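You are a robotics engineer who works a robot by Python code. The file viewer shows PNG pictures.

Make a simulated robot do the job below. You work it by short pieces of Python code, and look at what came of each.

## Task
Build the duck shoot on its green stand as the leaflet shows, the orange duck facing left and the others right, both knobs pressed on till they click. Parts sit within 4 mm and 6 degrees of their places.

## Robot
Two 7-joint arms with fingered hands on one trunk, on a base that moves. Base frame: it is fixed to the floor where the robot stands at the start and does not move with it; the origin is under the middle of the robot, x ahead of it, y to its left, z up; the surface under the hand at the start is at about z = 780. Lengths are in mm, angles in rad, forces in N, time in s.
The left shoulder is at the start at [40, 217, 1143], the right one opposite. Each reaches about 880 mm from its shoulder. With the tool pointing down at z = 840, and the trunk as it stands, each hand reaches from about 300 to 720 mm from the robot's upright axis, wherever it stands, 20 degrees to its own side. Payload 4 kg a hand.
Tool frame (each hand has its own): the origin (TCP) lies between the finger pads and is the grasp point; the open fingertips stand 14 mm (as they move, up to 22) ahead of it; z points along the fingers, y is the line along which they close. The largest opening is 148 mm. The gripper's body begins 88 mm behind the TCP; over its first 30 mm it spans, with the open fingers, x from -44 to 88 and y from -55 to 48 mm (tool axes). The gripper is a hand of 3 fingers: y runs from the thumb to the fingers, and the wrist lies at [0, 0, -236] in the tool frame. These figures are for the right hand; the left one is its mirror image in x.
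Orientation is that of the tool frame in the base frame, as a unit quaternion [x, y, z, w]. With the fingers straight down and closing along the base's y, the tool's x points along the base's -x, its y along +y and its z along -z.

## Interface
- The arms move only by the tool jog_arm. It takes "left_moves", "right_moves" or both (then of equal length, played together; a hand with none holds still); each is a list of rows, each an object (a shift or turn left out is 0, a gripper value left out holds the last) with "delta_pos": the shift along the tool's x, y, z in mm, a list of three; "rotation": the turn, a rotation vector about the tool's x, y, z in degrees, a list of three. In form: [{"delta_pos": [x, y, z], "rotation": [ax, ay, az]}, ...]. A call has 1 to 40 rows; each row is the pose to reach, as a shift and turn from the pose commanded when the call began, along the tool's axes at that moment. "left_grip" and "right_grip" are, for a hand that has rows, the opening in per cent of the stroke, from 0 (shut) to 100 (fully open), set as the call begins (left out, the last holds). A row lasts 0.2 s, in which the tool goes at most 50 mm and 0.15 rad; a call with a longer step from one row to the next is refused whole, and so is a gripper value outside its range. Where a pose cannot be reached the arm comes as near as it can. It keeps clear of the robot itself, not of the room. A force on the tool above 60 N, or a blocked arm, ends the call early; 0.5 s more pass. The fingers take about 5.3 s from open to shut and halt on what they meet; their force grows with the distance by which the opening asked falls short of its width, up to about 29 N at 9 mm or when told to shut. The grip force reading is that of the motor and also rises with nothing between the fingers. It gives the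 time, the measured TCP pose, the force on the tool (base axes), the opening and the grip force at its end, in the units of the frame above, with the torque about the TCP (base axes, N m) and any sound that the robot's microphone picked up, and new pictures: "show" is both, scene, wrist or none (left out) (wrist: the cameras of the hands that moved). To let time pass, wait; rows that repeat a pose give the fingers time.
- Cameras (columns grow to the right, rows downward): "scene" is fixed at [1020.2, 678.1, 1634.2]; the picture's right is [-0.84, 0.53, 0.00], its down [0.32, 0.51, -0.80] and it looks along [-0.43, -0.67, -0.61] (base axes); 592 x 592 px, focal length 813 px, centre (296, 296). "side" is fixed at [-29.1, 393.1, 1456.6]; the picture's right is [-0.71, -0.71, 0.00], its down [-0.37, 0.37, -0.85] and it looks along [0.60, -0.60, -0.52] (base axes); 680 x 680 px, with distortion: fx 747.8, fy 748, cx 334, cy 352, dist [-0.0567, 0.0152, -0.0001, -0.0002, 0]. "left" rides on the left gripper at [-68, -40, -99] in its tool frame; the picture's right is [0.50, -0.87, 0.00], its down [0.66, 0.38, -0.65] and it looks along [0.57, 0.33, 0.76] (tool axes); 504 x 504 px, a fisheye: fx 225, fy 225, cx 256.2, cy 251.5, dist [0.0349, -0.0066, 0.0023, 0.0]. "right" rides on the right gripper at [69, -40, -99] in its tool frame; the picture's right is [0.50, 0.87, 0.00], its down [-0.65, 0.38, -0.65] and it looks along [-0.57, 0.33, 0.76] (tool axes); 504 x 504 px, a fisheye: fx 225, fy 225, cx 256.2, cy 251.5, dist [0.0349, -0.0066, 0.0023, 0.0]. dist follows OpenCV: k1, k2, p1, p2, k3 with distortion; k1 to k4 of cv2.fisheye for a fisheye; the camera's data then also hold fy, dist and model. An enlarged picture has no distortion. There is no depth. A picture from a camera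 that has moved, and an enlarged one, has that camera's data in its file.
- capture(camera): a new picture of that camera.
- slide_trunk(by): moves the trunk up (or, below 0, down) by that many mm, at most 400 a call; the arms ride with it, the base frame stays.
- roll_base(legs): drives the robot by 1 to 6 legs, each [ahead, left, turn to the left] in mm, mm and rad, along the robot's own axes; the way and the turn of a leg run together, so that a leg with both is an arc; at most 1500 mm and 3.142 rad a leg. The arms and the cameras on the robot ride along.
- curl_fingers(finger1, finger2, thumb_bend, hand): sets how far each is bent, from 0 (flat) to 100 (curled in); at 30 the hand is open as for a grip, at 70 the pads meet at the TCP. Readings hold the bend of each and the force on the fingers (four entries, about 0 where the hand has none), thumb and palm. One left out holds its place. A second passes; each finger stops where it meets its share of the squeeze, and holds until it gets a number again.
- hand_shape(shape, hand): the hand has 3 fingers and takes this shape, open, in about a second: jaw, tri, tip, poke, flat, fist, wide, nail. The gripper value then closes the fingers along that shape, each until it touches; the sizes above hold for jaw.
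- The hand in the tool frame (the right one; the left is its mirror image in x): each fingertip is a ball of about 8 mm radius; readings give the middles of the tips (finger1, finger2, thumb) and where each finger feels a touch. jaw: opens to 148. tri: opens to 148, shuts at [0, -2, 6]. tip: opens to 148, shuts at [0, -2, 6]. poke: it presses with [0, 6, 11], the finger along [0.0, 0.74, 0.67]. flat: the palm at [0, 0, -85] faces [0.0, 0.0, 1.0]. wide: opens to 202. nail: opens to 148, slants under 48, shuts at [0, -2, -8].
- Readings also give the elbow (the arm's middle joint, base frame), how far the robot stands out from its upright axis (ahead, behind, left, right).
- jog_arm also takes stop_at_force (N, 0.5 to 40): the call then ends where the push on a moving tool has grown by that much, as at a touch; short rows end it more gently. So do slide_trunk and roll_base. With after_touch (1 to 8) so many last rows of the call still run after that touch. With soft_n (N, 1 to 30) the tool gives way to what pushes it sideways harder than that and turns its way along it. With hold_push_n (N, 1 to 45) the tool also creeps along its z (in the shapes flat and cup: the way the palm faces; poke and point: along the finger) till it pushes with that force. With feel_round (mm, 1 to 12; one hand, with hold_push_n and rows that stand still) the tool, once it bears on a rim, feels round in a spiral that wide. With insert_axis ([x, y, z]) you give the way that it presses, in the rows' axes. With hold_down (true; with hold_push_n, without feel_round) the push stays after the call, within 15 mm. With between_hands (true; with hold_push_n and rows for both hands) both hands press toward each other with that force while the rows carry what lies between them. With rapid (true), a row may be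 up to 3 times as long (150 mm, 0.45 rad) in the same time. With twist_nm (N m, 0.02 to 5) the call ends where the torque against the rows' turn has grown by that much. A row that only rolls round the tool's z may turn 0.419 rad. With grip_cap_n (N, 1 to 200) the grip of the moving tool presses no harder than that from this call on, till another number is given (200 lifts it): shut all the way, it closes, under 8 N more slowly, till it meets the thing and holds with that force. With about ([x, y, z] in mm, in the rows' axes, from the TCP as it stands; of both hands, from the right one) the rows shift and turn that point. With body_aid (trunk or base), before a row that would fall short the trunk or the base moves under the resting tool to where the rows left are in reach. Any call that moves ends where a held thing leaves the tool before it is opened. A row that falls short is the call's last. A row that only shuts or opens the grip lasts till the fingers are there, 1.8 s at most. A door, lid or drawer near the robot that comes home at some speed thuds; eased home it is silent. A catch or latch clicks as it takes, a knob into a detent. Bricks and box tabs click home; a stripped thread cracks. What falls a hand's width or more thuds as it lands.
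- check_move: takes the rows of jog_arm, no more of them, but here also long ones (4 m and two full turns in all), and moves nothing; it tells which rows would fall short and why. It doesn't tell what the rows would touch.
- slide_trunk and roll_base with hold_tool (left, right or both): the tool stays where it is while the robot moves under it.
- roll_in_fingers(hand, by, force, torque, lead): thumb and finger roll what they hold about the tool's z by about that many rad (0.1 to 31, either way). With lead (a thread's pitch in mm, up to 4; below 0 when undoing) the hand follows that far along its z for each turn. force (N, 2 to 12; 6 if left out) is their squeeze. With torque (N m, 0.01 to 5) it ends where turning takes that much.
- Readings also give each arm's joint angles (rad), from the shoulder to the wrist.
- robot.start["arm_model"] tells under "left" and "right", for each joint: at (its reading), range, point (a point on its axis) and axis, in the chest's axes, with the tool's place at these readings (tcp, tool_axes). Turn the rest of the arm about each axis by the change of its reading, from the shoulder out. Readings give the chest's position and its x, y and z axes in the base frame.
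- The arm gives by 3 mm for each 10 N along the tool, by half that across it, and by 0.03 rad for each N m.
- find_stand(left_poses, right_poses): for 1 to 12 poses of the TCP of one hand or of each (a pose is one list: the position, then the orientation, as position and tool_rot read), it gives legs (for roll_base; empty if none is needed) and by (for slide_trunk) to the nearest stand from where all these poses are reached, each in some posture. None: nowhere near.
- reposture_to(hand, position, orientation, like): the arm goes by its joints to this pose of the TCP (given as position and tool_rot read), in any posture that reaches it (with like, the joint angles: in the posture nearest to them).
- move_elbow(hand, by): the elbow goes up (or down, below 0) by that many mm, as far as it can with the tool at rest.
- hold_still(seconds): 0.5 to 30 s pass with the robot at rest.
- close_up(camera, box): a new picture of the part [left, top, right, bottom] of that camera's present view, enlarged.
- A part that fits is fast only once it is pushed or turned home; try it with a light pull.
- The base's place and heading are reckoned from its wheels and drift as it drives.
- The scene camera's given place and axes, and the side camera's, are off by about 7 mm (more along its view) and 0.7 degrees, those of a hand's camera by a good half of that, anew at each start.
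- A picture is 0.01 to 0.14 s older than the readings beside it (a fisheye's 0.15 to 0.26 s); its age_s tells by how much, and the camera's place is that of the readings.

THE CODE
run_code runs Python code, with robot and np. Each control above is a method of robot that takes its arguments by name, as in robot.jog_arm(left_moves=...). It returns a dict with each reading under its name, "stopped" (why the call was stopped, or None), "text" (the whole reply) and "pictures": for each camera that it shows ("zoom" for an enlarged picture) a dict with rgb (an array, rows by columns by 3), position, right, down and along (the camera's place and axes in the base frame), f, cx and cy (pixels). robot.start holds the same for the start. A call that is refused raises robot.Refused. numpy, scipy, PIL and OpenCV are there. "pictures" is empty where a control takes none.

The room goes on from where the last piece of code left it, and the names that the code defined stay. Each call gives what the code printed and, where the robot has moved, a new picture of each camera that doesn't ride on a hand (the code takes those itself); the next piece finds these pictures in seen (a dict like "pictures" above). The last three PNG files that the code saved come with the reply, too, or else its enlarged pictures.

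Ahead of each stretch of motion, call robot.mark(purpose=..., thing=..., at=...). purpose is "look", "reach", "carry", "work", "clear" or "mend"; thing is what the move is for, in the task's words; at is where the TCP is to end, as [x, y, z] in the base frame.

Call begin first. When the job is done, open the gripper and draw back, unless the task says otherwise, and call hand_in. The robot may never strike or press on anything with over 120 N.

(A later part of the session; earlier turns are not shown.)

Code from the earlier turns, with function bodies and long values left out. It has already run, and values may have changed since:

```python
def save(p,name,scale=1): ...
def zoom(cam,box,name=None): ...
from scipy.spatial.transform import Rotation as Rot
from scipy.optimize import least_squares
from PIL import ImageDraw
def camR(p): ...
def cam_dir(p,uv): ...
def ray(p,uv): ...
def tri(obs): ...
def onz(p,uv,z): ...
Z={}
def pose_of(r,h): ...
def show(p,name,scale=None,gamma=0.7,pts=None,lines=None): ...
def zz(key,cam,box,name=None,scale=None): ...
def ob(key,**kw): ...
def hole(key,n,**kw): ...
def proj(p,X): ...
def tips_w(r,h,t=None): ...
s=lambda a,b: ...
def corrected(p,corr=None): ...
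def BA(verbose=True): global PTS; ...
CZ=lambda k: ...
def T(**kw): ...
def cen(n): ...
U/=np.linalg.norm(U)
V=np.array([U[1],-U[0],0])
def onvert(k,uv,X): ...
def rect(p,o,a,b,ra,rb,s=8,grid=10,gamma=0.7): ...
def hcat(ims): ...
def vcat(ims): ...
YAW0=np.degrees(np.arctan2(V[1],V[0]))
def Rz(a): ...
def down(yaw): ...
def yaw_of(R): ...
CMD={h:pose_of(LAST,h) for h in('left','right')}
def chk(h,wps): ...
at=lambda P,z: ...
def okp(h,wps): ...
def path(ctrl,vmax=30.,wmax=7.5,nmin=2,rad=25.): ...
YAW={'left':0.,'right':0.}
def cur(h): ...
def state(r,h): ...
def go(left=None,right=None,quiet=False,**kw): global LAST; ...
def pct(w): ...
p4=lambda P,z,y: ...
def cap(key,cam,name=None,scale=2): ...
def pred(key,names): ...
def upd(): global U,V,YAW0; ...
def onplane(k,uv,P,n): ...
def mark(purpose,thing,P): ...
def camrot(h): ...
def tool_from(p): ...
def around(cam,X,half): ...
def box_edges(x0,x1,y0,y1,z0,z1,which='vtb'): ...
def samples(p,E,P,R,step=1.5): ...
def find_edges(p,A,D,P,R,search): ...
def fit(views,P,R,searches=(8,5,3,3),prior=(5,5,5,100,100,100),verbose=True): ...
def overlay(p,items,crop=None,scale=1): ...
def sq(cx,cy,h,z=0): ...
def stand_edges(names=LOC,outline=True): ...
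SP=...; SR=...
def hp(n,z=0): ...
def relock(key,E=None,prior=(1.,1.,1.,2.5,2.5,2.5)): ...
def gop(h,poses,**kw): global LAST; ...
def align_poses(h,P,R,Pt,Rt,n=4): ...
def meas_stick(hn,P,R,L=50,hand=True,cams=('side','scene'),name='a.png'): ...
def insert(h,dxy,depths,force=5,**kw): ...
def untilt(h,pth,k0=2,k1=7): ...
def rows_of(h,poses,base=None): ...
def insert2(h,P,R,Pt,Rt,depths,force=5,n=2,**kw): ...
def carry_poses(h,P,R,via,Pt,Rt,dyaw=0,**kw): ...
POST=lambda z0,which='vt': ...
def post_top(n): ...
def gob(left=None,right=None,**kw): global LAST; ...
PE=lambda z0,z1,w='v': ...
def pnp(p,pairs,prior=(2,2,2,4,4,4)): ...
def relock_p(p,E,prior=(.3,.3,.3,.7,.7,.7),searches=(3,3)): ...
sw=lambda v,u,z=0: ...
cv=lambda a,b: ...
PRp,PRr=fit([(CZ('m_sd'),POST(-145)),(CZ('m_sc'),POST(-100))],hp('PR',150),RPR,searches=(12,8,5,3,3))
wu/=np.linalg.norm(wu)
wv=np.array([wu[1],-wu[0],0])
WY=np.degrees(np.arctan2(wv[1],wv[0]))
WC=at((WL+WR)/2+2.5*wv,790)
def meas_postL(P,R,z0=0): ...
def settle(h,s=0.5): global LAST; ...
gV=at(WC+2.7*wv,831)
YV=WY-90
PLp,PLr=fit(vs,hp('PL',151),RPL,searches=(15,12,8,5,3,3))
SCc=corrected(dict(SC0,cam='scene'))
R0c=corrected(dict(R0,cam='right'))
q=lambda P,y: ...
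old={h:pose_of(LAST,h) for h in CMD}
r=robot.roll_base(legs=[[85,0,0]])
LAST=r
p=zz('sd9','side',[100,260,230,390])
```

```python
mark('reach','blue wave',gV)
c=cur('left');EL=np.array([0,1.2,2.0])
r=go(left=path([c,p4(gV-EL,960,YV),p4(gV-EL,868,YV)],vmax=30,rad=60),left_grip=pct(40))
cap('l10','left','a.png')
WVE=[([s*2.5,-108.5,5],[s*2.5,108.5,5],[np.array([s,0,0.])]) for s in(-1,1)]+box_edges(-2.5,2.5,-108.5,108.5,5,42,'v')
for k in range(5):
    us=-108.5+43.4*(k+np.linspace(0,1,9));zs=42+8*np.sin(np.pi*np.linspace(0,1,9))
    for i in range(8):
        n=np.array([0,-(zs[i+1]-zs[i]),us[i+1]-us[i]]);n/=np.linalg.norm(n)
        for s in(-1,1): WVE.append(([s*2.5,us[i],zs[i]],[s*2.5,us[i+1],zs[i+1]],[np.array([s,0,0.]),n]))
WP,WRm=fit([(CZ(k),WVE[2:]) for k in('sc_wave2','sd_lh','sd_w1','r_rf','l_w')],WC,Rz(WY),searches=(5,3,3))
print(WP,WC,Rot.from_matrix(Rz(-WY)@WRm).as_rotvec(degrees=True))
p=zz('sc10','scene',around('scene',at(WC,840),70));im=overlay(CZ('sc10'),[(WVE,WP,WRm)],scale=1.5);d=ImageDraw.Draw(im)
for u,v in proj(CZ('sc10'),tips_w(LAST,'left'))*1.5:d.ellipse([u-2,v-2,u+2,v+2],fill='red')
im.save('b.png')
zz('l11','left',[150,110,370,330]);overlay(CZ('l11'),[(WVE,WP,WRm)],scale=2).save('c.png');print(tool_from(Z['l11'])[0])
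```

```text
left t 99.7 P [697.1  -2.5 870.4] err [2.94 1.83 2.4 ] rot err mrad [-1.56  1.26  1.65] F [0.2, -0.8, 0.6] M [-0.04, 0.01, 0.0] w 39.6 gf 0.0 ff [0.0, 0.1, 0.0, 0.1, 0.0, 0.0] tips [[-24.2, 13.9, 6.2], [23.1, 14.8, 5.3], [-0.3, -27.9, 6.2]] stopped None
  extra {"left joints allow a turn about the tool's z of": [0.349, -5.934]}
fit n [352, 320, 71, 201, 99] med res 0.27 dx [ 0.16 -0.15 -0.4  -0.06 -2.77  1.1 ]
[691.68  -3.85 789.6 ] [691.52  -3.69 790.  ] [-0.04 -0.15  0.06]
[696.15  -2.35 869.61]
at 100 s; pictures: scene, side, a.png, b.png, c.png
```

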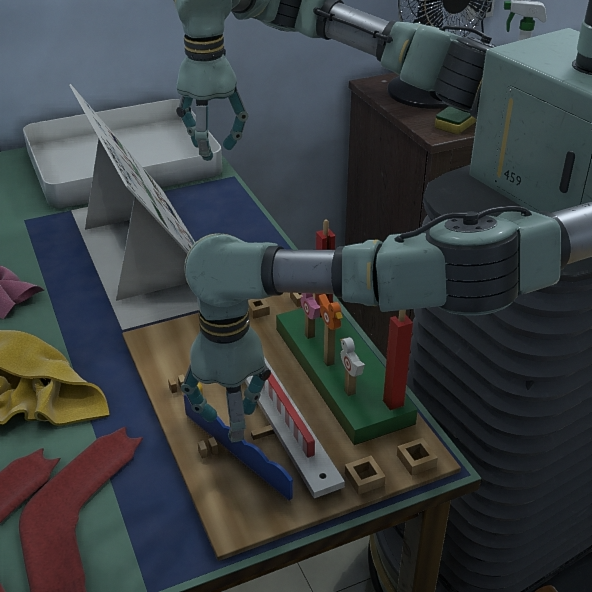

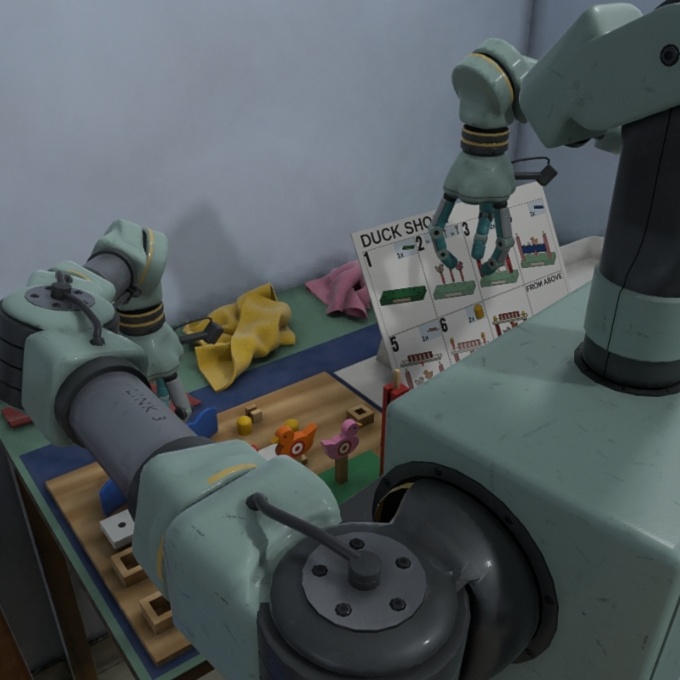

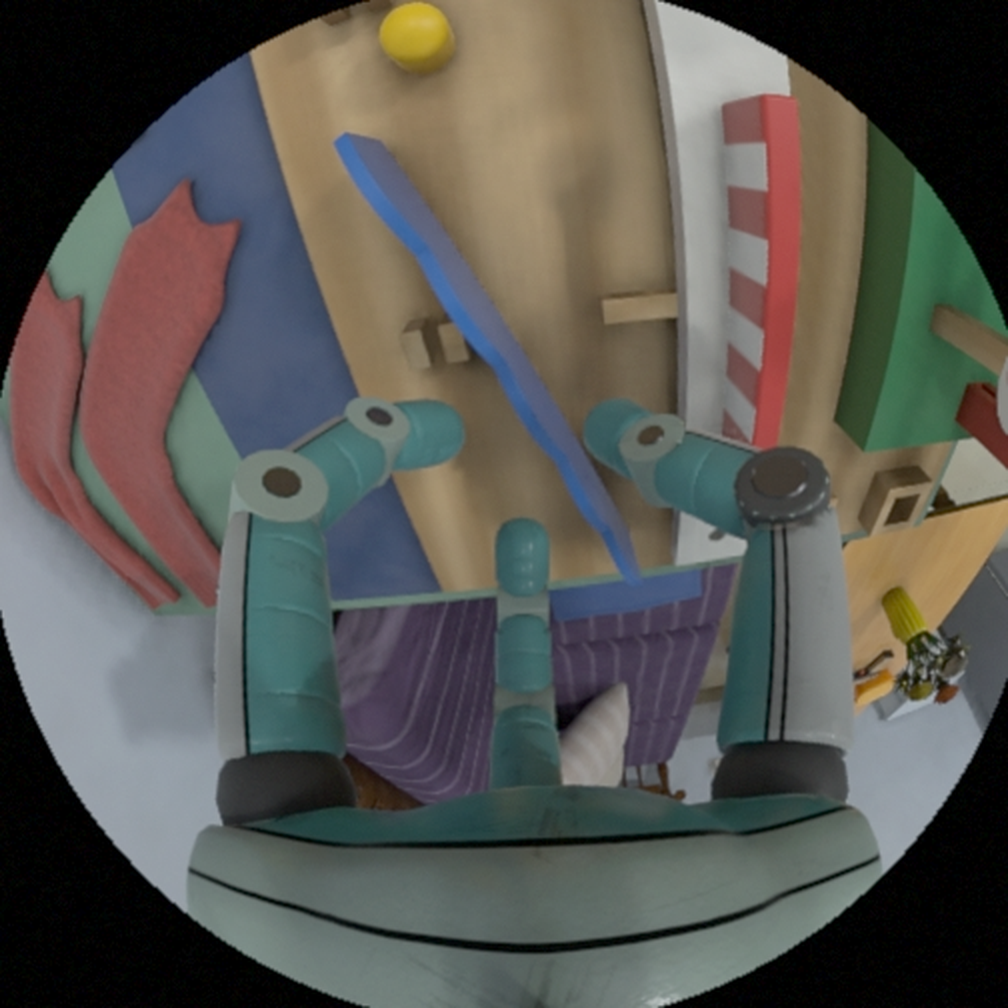

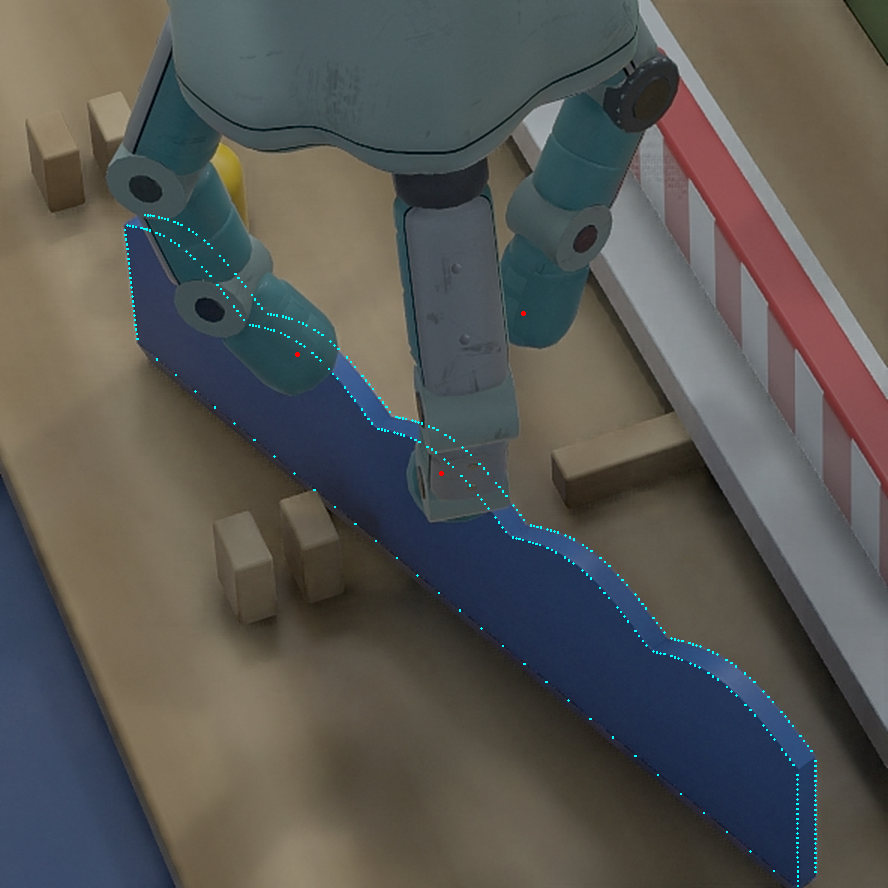

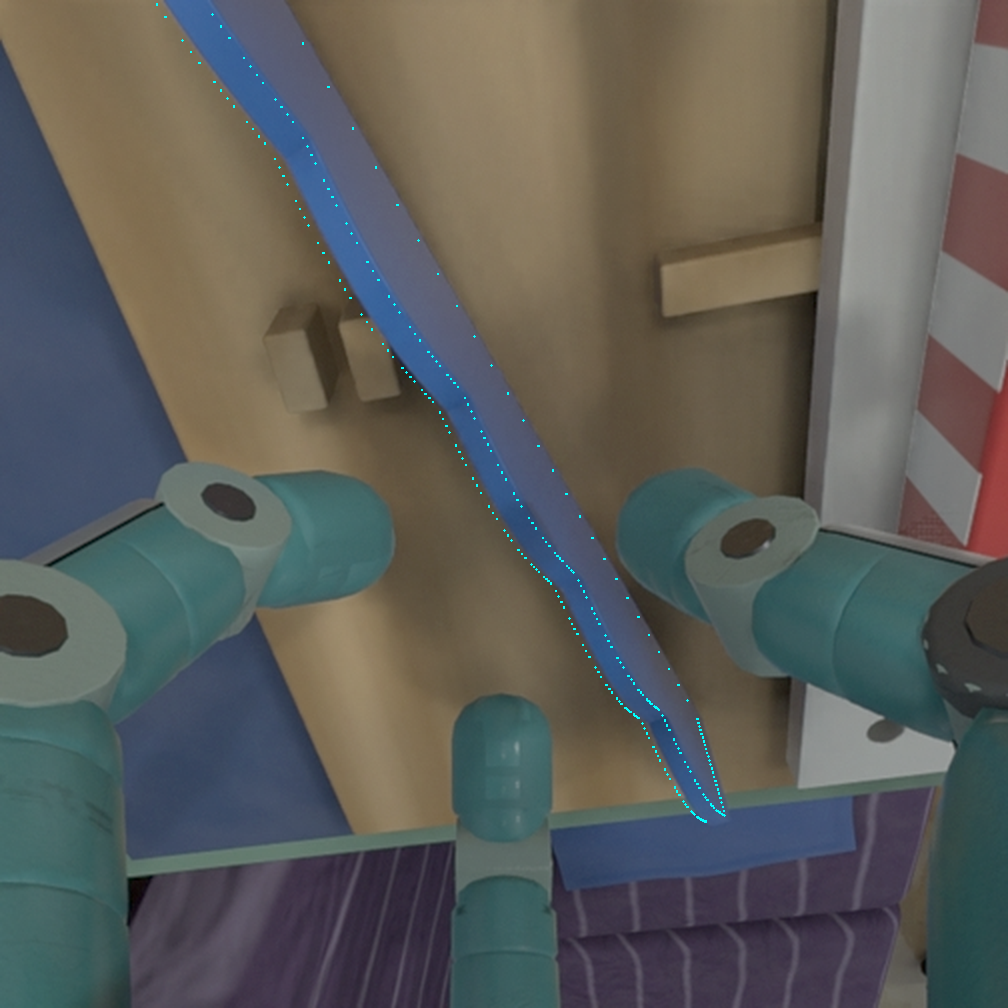

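```python
def tool_true(p): return tool_from(p)
def wave_in_tool(key):
    Pt,Rt=tool_from(Z[key]);P_,R_=fit([(CZ(key),WVE[2:])],WP,WRm,searches=(10,8,5,3,3),prior=(5,5,.01,1,1,20))
    print('wave in tool',Rt.T@(P_+R_@[0,0,35]-Pt),'yaw',Rot.from_matrix(R_@WRm.T).as_rotvec(degrees=True));return P_,R_
wave_in_tool('l11')
Pt,Rt=tool_from(Z['l11']);t0=np.array([[-24.1,13.9,6],[24.1,13.9,6],[0,-27.8,6]]);print(proj(CZ('l11'),Pt+t0@Rt.T)*2)
c=cur('left');g=c.copy();g[:3]+=-2.5*wv;g[2]=828.5
r=go(left=path([c,p4(g,855,YV),g],vmax=14,rad=5))
zz('l12','left',[150,110,370,330]);P_,R_=wave_in_tool('l12');print(tool_from(Z['l12'])[0])
im=overlay(CZ('l12'),[(WVE,P_,R_)],scale=2);d=ImageDraw.Draw(im);Pt,Rt=tool_from(Z['l12'])
for X in Pt+t0@Rt.T:
    u,v=proj(CZ('l12'),X)[0]*2;rr=2*8*Z['l12']['f']/np.linalg.norm(X-Z['l12']['position']);d.ellipse([u-rr,v-rr,u+rr,v+rr],outline='red')
im.save('a.png')
zz('sc10','scene',around('scene',at(WC,830),55),'b.png')
```

```text
fit n [272] med res 0.24 dx [-1.25  1.66 -0.    0.02  0.12 -0.83]
wave in tool [ 1.52 -5.48 45.02] yaw [ 0.    0.01 -0.05]
[[328.3  538.93]
 [492.48 737.31]
 [657.32 536.97]]
left t 101.3 P [692.4  -2.6 831.2] err [0.68 2.25 2.7 ] rot err mrad [-1.56  1.26 -1.16] F [0.3, 0.2, 0.2] M [0.02, -0.02, 0.0] w 39.6 gf 0.0 ff [0.0, 0.0, 0.0, 0.0, 0.0, 0.0] tips [[-24.2, 13.9, 6.2], [23.1, 14.8, 5.3], [-0.3, -27.9, 6.2]] stopped None
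  extra {"left joints allow a turn about the tool's z of": [0.349, -5.76]}
fit n [268] med res 0.25 dx [ 0.12 -0.73 -0.    1.37  0.06 -2.63]
wave in tool [-0.24 -2.09  6.74] yaw [ 0.08  0.   -0.15]
[693.71  -3.93 831.33]
at 101 s; pictures: scene, side, a.png, b.png
```

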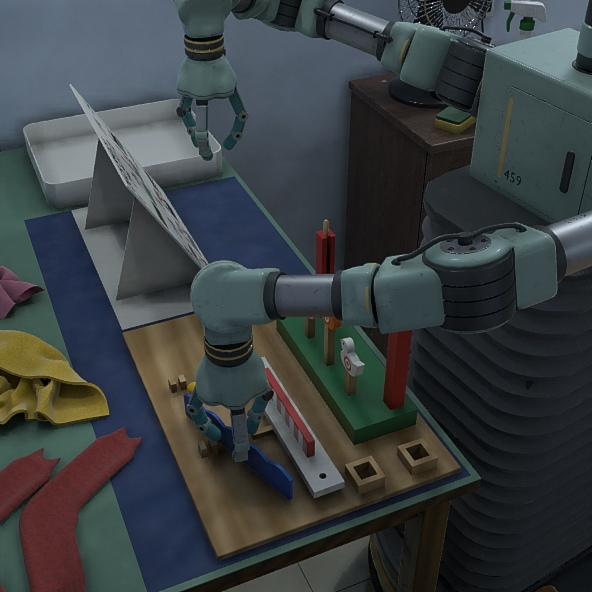

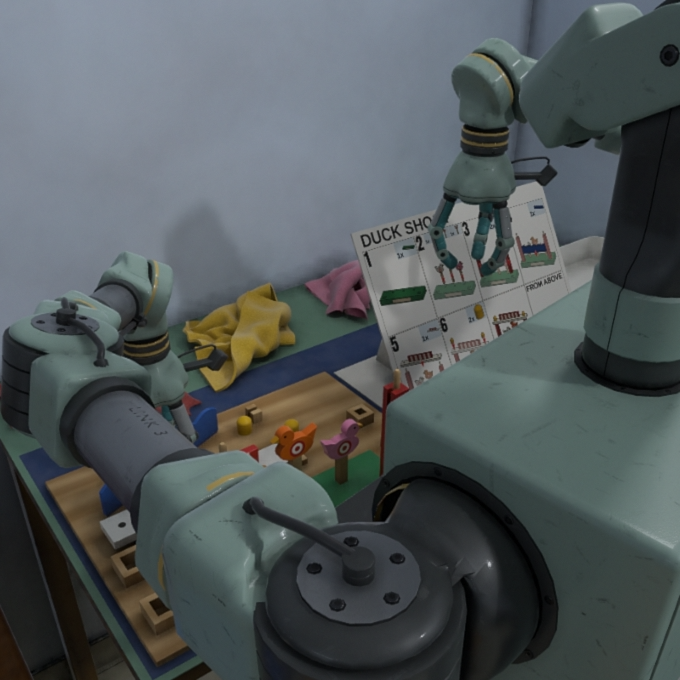

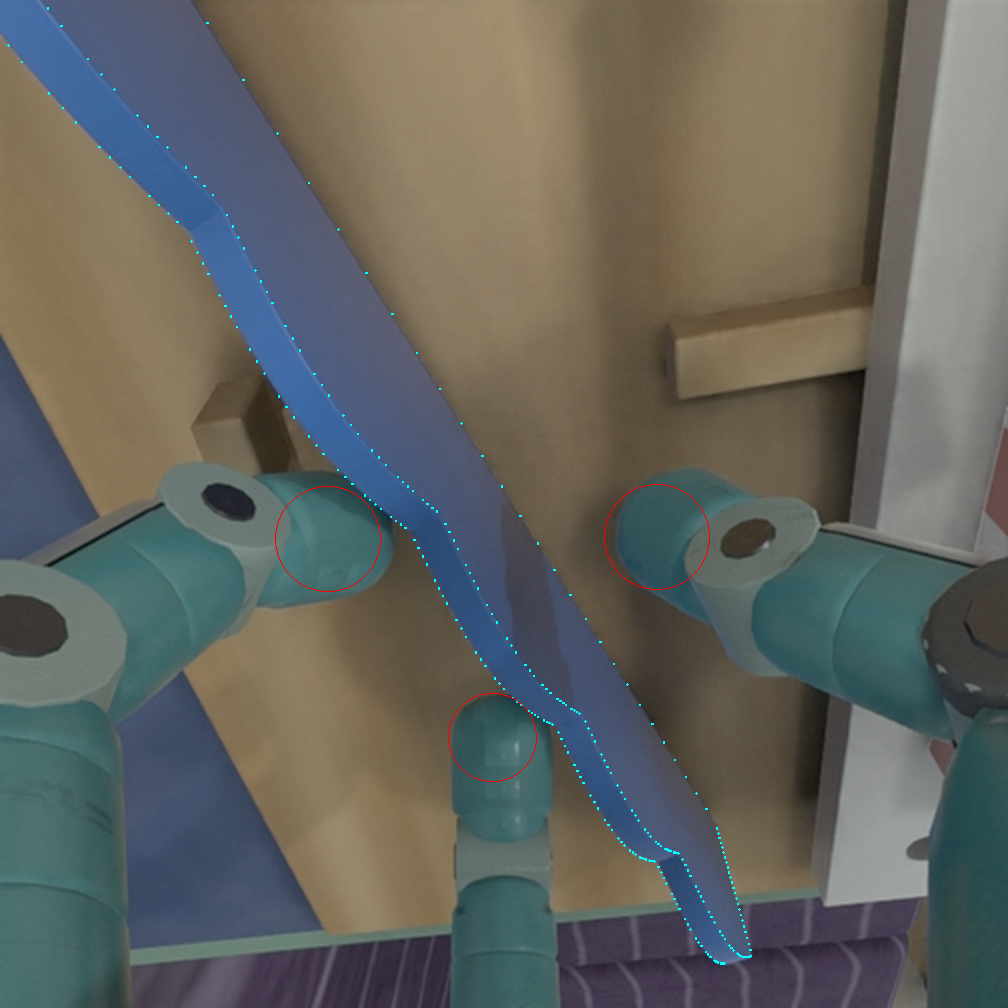

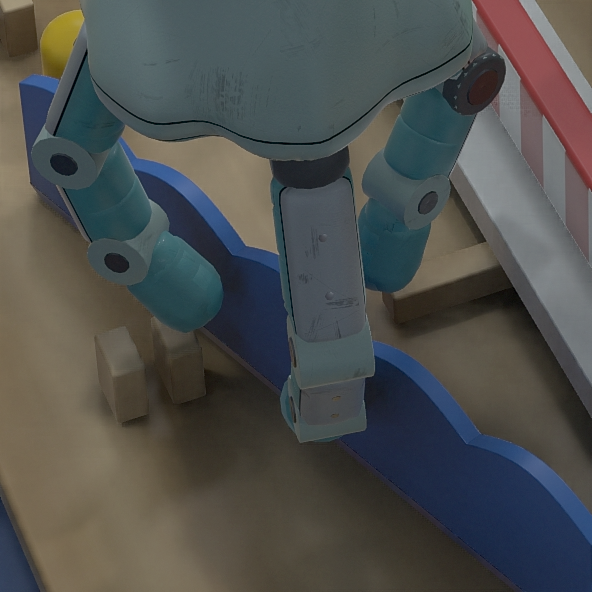

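```python
c=cur('left');g=c.copy();g[:3]+=1.8*wv-0.8*wu-[0,0,2.5]
r=go(left=[(c+g)/2,g],left_grip=pct(29))
r=go(left=[g],left_grip=0,grip_cap_n=15)
zz('l13','left',[150,110,370,330],'a.png',2)
zz('sc10','scene',around('scene',at(WC,820),70));overlay(CZ('sc10'),[(WVE,WP,WRm)],scale=1.5).save('b.png')
```

```text
left t 102.2 P [695.4  -2.5 828.9] err [1.75 2.76 2.9 ] rot err mrad [-4.37  0.96  1.65] F [0.3, -0.2, 0.3] M [0.02, -0.03, 0.02] w 28.9 gf 0.0 ff [0.0, 0.0, 0.1, 0.1, 0.0, 0.1] tips [[-18.8, 11.2, 5.6], [18.1, 10.9, 5.8], [0.9, -22.2, 6.2]] stopped None
  extra {"left joints allow a turn about the tool's z of": [0.349, -5.76]}
left t 104.1 P [695.4  -2.5 828.8] err [1.75 2.76 2.8 ] rot err mrad [-4.37  0.96  1.65] F [0.5, 0.0, -0.3] M [0.01, 0.0, -0.03] w 6.4 gf 14.9 ff [0.0, 13.6, 0.1, 0.0, 14.0, 0.0] tips [[-6.0, 4.5, 3.6], [5.1, 4.7, 4.9], [-0.3, -9.5, 5.2]] stopped None
  extra {'left_mean force': [-0.04, 0.09, 0.04], 'left_touch': [None, [3.0, 2.5, 5.0], [-0.5, -4.4, 6.0]], 'right_mean force': [0.01, 0.09, 0.26], "left joints allow a turn about the tool's z of": [0.349, -5.76]}
at 104 s; pictures: scene, side, a.png, b.png
```

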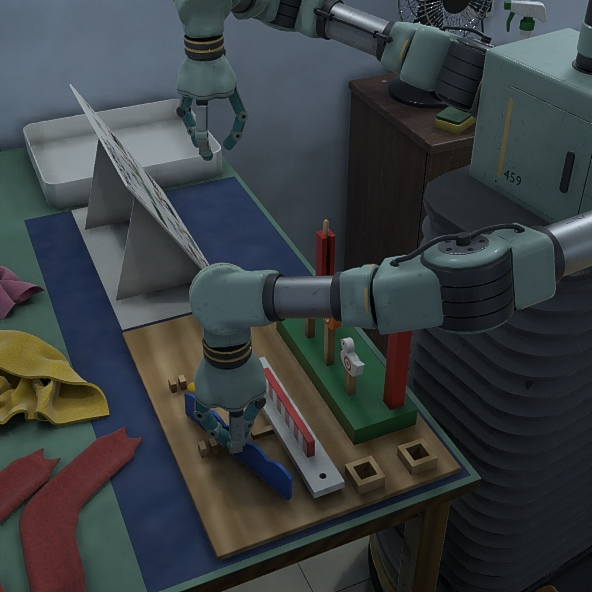

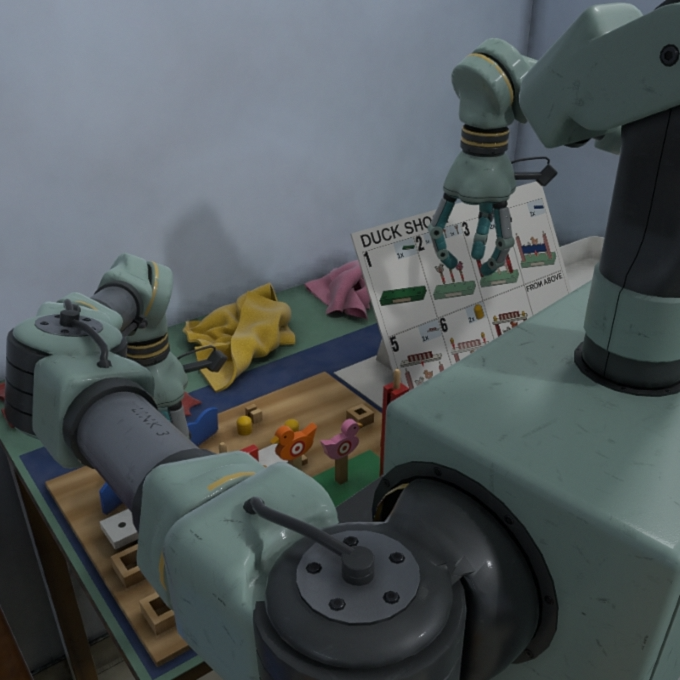

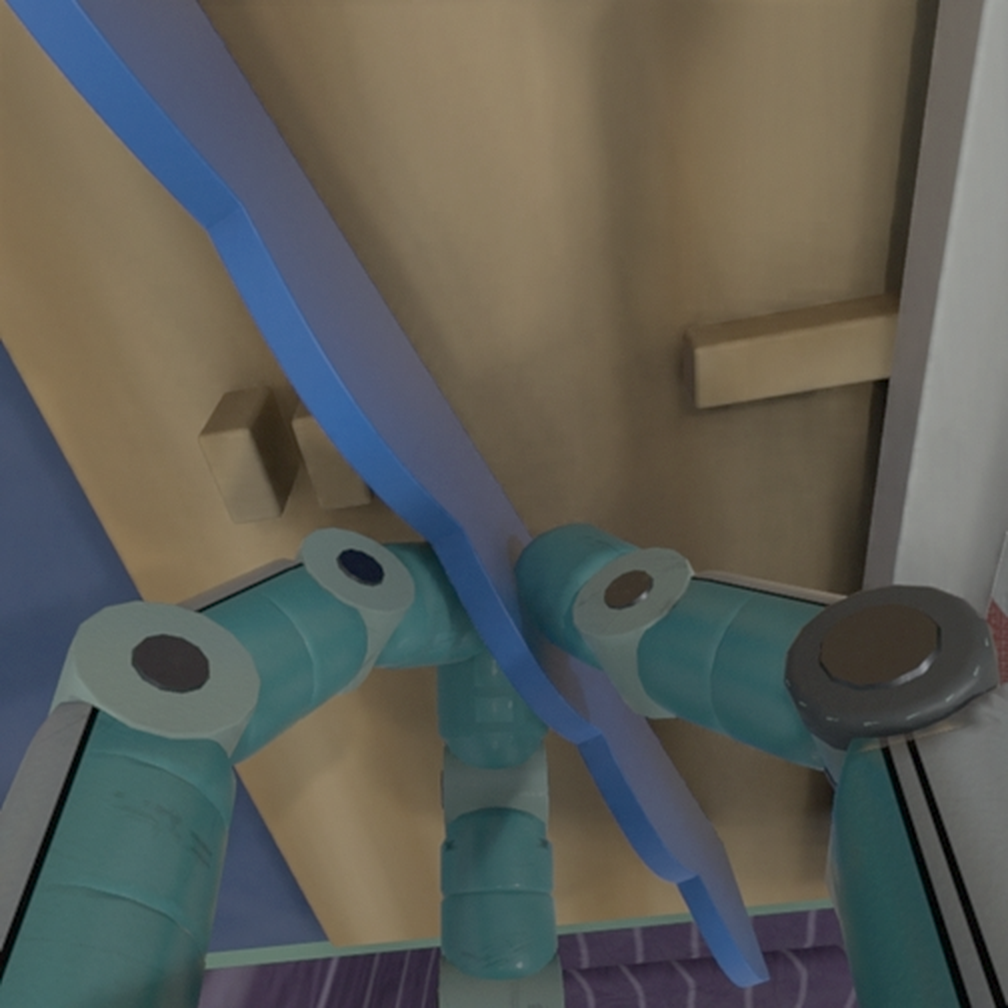

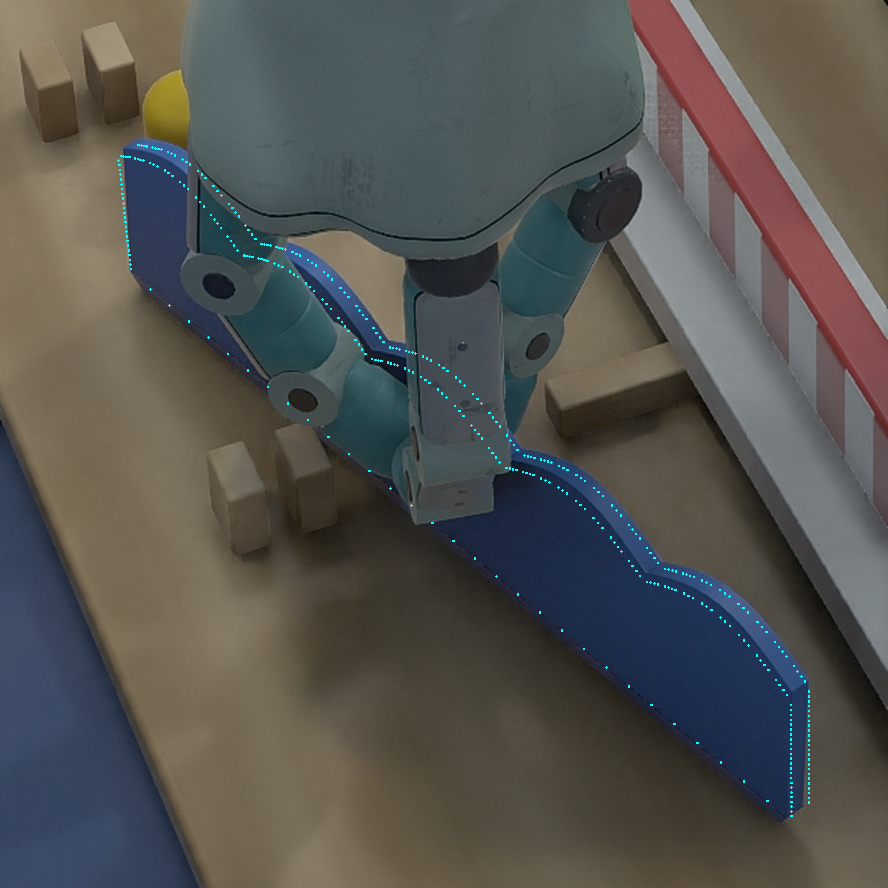

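```python
mark('carry','blue wave',at(SP+2*V,860))
c=cur('left')
r=go(left=[c+[0,0,dz,0] for dz in(2,6,12,20,27,30,30)])
def meas_wave(P,R,boxes=([150,110,370,330],),extra=[]):
    zz('m_sc','scene',around('scene',P+[0,0,25],80))
    P1,R1=fit([(CZ('m_sc'),WVE)]+extra,P,R,searches=(12,8,5,3,3),prior=(1,1,1,30,30,30))
    vs=[(CZ('m_sc'),WVE)]+extra
    for i,b in enumerate(boxes): zz('m_l%d'%i,'left',b);vs.append((CZ('m_l%d'%i),WVE))
    P2,R2=fit(vs[1+len(extra):],P1,R1,searches=(12,8,5,3,3),prior=(1,1,1,30,30,30))
    for P_,R_ in((P1,R1),(P2,R2)): print(R.T@(P_-P),Rot.from_matrix(R.T@R_).as_rotvec(degrees=True))
    hcat([overlay(vs[0][0],[(WVE,P1,R1)],scale=1.3)]+[overlay(p,[(WVE,P2,R2)]) for p,E in vs[1+len(extra):]]).save('a.png')
    return P1,R1,P2,R2
P1,R1,P2,R2=meas_wave(WP+[0,0,31],WRm,boxes=([190,150,350,310],[140,50,260,170]))
```

```text
left t 105.7 P [696.   -3.2 857.8] err [2.35 2.06 1.8 ] rot err mrad [-4.37  0.96  1.65] F [-0.1, 0.3, -0.2] M [-0.01, 0.02, 0.0] w 6.4 gf 15.2 ff [0.1, 13.6, 0.1, 0.1, 14.0, 0.1] tips [[-6.0, 4.5, 3.6], [5.1, 4.7, 4.9], [-0.3, -9.5, 5.2]] stopped None
  extra {'left_touch': [None, [2.8, 1.8, 4.0], [0.5, -5.1, 4.4]], "left joints allow a turn about the tool's z of": [0.349, -5.934]}
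fit n [342] med res 0.26 dx [  8.54  10.57  10.82  38.44 -76.72 -17.82]
fit n [56, 23] med res 0.93 dx [-1.12 -0.81  0.97 75.78 35.69 36.96]
[10.6   8.53 10.79] [ 1.23 -4.76 -1.03]
[ 9.34  7.97 11.77] [ 5.98 -3.61  0.87]
at 106 s; pictures: scene, side, a.png
```

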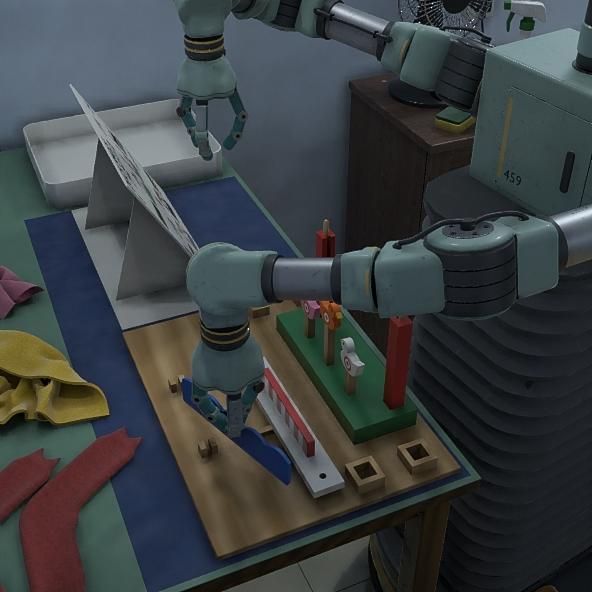

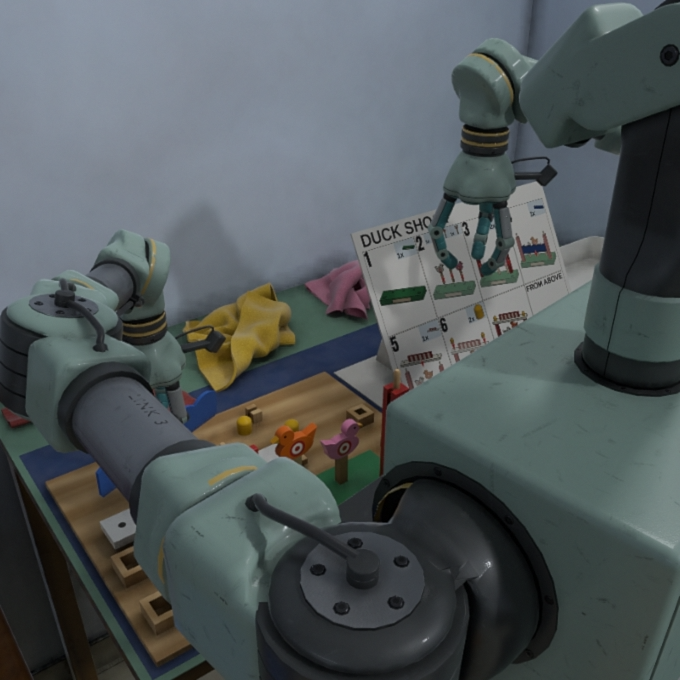

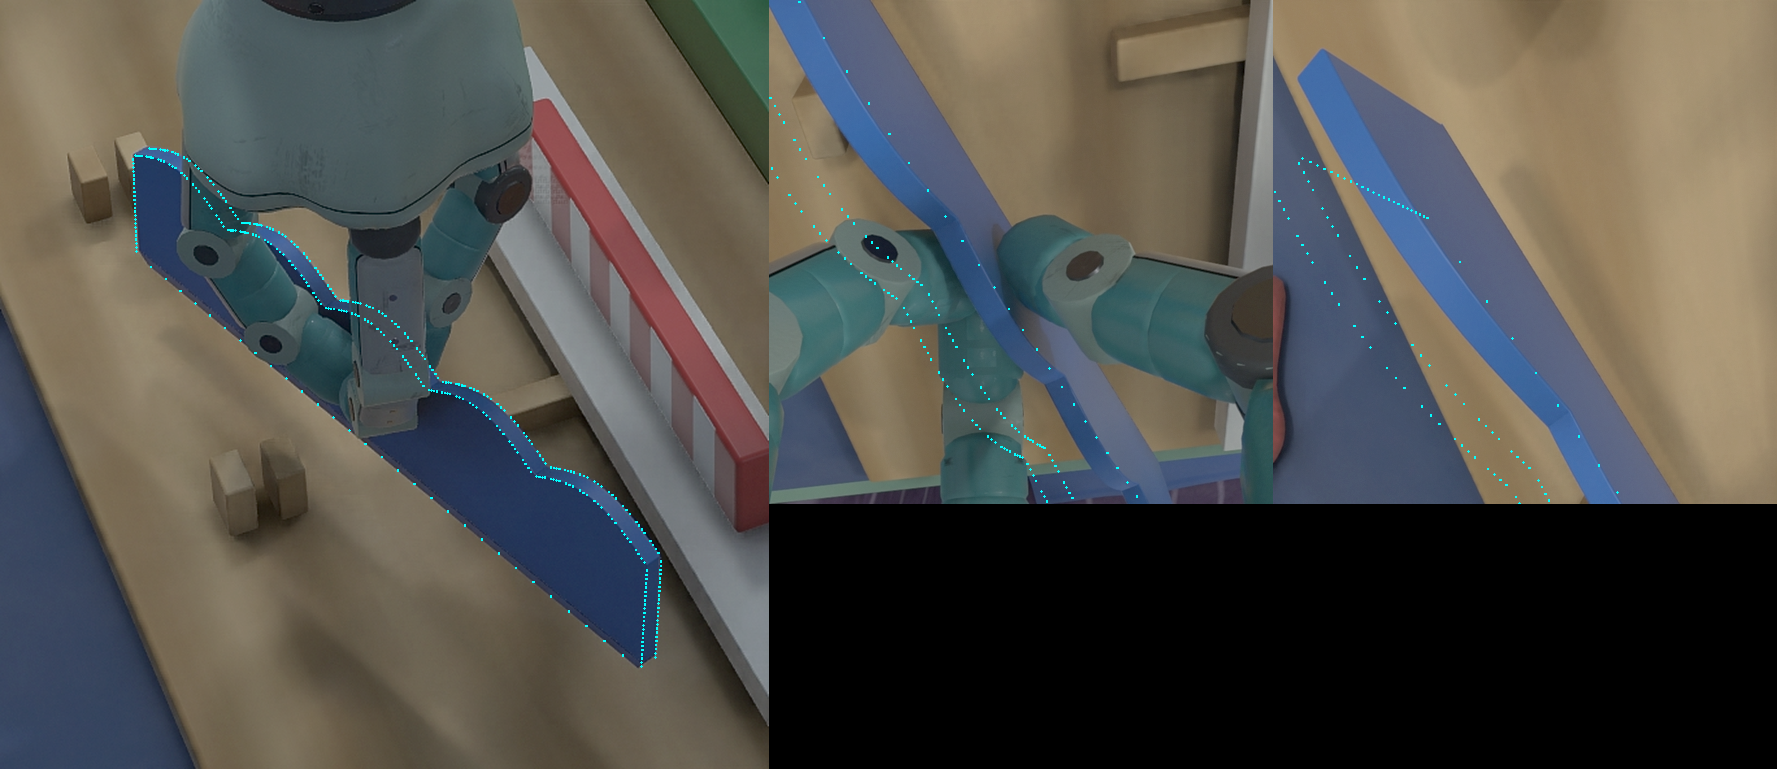

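```python
def shifted(p,x):
    q=dict(p);q['position']=p['position']+x[:3];q['right'],q['down'],q['along']=(Rot.from_rotvec(x[3:]/1000).as_matrix()@camR(p)).T;return q
def jfit(views,P,R,searches=(14,10,7,5,3,3),prior=(5,5,5,80,80,80),cprior=(1.3,1.3,1.3,3,3,3),c0=None):
    """views: (picture, edges of the moving part, list of (edges,P,R) of fixed things)"""
    gs=sorted({p['cam'] for p,_,_ in views if p['cam'] in('left','right')});x=np.zeros(6+6*len(gs));P0=np.array(P,float);R0_=R.copy()
    if c0:
        for i,g in enumerate(gs): x[6+6*i:12+6*i]=c0.get(g,0)
    pose=lambda x:(P0+x[:3],Rot.from_rotvec(x[3:6]/1000).as_matrix()@R0_)
    cam=lambda p,x:shifted(p,x[6+6*gs.index(p['cam']):][:6]) if p['cam'] in gs else p
    pri=np.r_[prior,np.tile(cprior,len(gs))]
    for se in searches:
        P,R=pose(x);M=[]
        for p,E,F in views:
            q=cam(p,x)
            for E_,P_,R_,mv in ([(E,P,R,1)] if E else [])+[(a,b,c,0) for a,b,c in F]:
                A,D=samples(q,E_,P_,R_)
                if len(A)==0: continue
                k=((P_+A@R_.T-q['position'])@q['along'])>10;A=A[k];D=D[k]
                u,n,ok=find_edges(q,A,D,P_,R_,se)
                if ok.sum(): M.append((p,A[ok] if mv else P_+A[ok]@R_.T,u[ok],n[ok],mv))
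        def f(x,raw=False):
            P,R=pose(x);e=np.concatenate([((proj(cam(p,x),P+A@R.T if mv else A)-u)*n).sum(1) for p,A,u,n,mv in M])
            if raw: return e
            c=se/4;return np.r_[np.sign(e)*c*np.sqrt(np.log1p((e/c)**2))/1.5,x/pri]
        x=least_squares(f,x).x
    print('jfit n',[len(m[1]) for m in M],'med',np.median(np.abs(f(x,True))).round(2),'cam',x[6:])
    P,R=pose(x);return P,R,[(cam(p,x),E,F) for p,E,F in views]
def jshow(vs,P,R,name='a.png',scale=1): hcat([overlay(p,([(E,P,R)] if E else [])+F,scale=scale) for p,E,F in vs]).save(name)
zz('m_sd','side',[150,350,262,462])
WEND=[e for e in WVE if max(e[0][1],e[1][1])<-60]
P,R,vs=jfit([(CZ('m_sc'),WVE,[]),(CZ('m_l0'),WVE,[]),(CZ('m_l1'),WVE,[]),(CZ('m_sd'),WEND,[])],WP+[2.5,0,30],WRm@Rot.from_rotvec([0,-3,0],degrees=True).as_matrix())
print(WRm.T@(P-WP),Rot.from_matrix(WRm.T@R).as_rotvec(degrees=True));jshow(vs,P,R,scale=0.85)
```

```text
jfit n [329, 195, 108, 80] med 0.26 cam [ 0.75 -1.24 -0.03 -5.21 -2.79  0.64]
[ 1.79 -1.7  29.72] [ 0.15 -2.92 -0.28]
at 106 s; pictures: a.png
```

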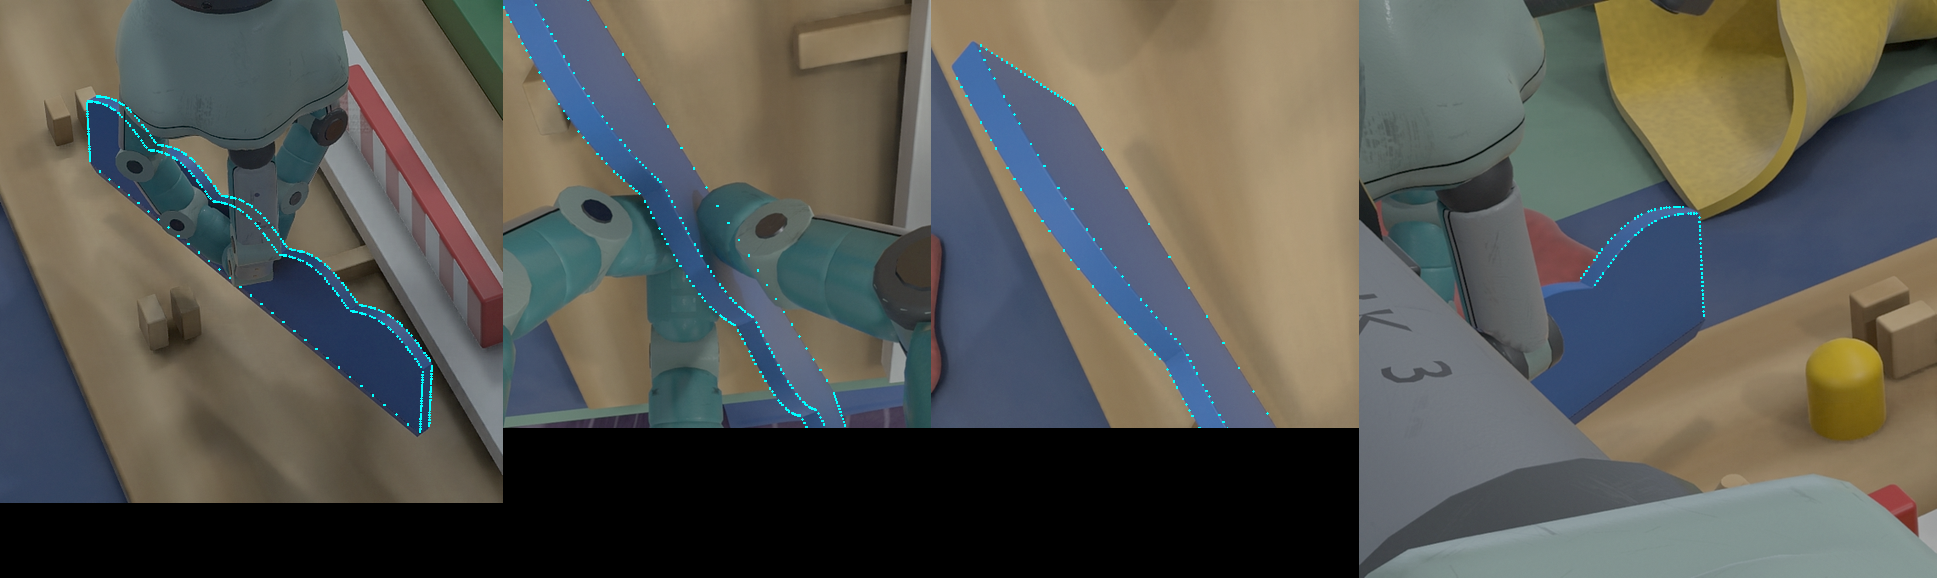

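```python
GC=(PLp+PRp)/2;print(GC)
RW=SR@Rot.from_rotvec([0,-1.3,0],degrees=True).as_matrix()
dy=YAW0-WY
ps=carry_poses('left',P,R,[p4(P,880,0),p4(SP+125*V+15*U,1008,0.85),p4(GC,1010,1)],at(GC,990),RW,dyaw=dy,vmax=28,rad=[40,50,18])
t=robot.check_move(left_moves=rows_of('left',ps))['text'];print(t);assert 'short' not in t
YAW['left']=YAW0-90
r=gop('left',ps+[ps[-1]])
cap('tmp','left','a.png');cap('tmp2','right','b.png')
zz('m_sc','scene',around('scene',at(GC,1000),85),'c.png',1.5)
```

```text
[450.19 -62.04 970.95]
every row is in reach
left fingertips at the last pose, as now bent (base frame): [[457.0, -67.0, 1025.0], [458.0, -56.0, 1024.0], [442.0, -59.0, 1024.0]]
left t 109.6 P [ 453.4  -61.8 1029.9] err [2.17 0.43 3.24] rot err mrad [-4.28  1.72 -0.42] F [-0.8, 0.2, -0.7] M [-0.02, 0.02, 0.03] w 6.4 gf 15.4 ff [0.0, 14.4, 0.0, 0.0, 14.3, 0.0] tips [[-6.0, 4.5, 3.6], [5.1, 4.7, 4.9], [-0.3, -9.5, 5.2]] stopped None
  extra {'left_touch': [None, [2.8, 2.1, 4.7], [0.2, -4.8, 4.8]]}
at 110 s; pictures: scene, side, a.png, b.png, c.png
```

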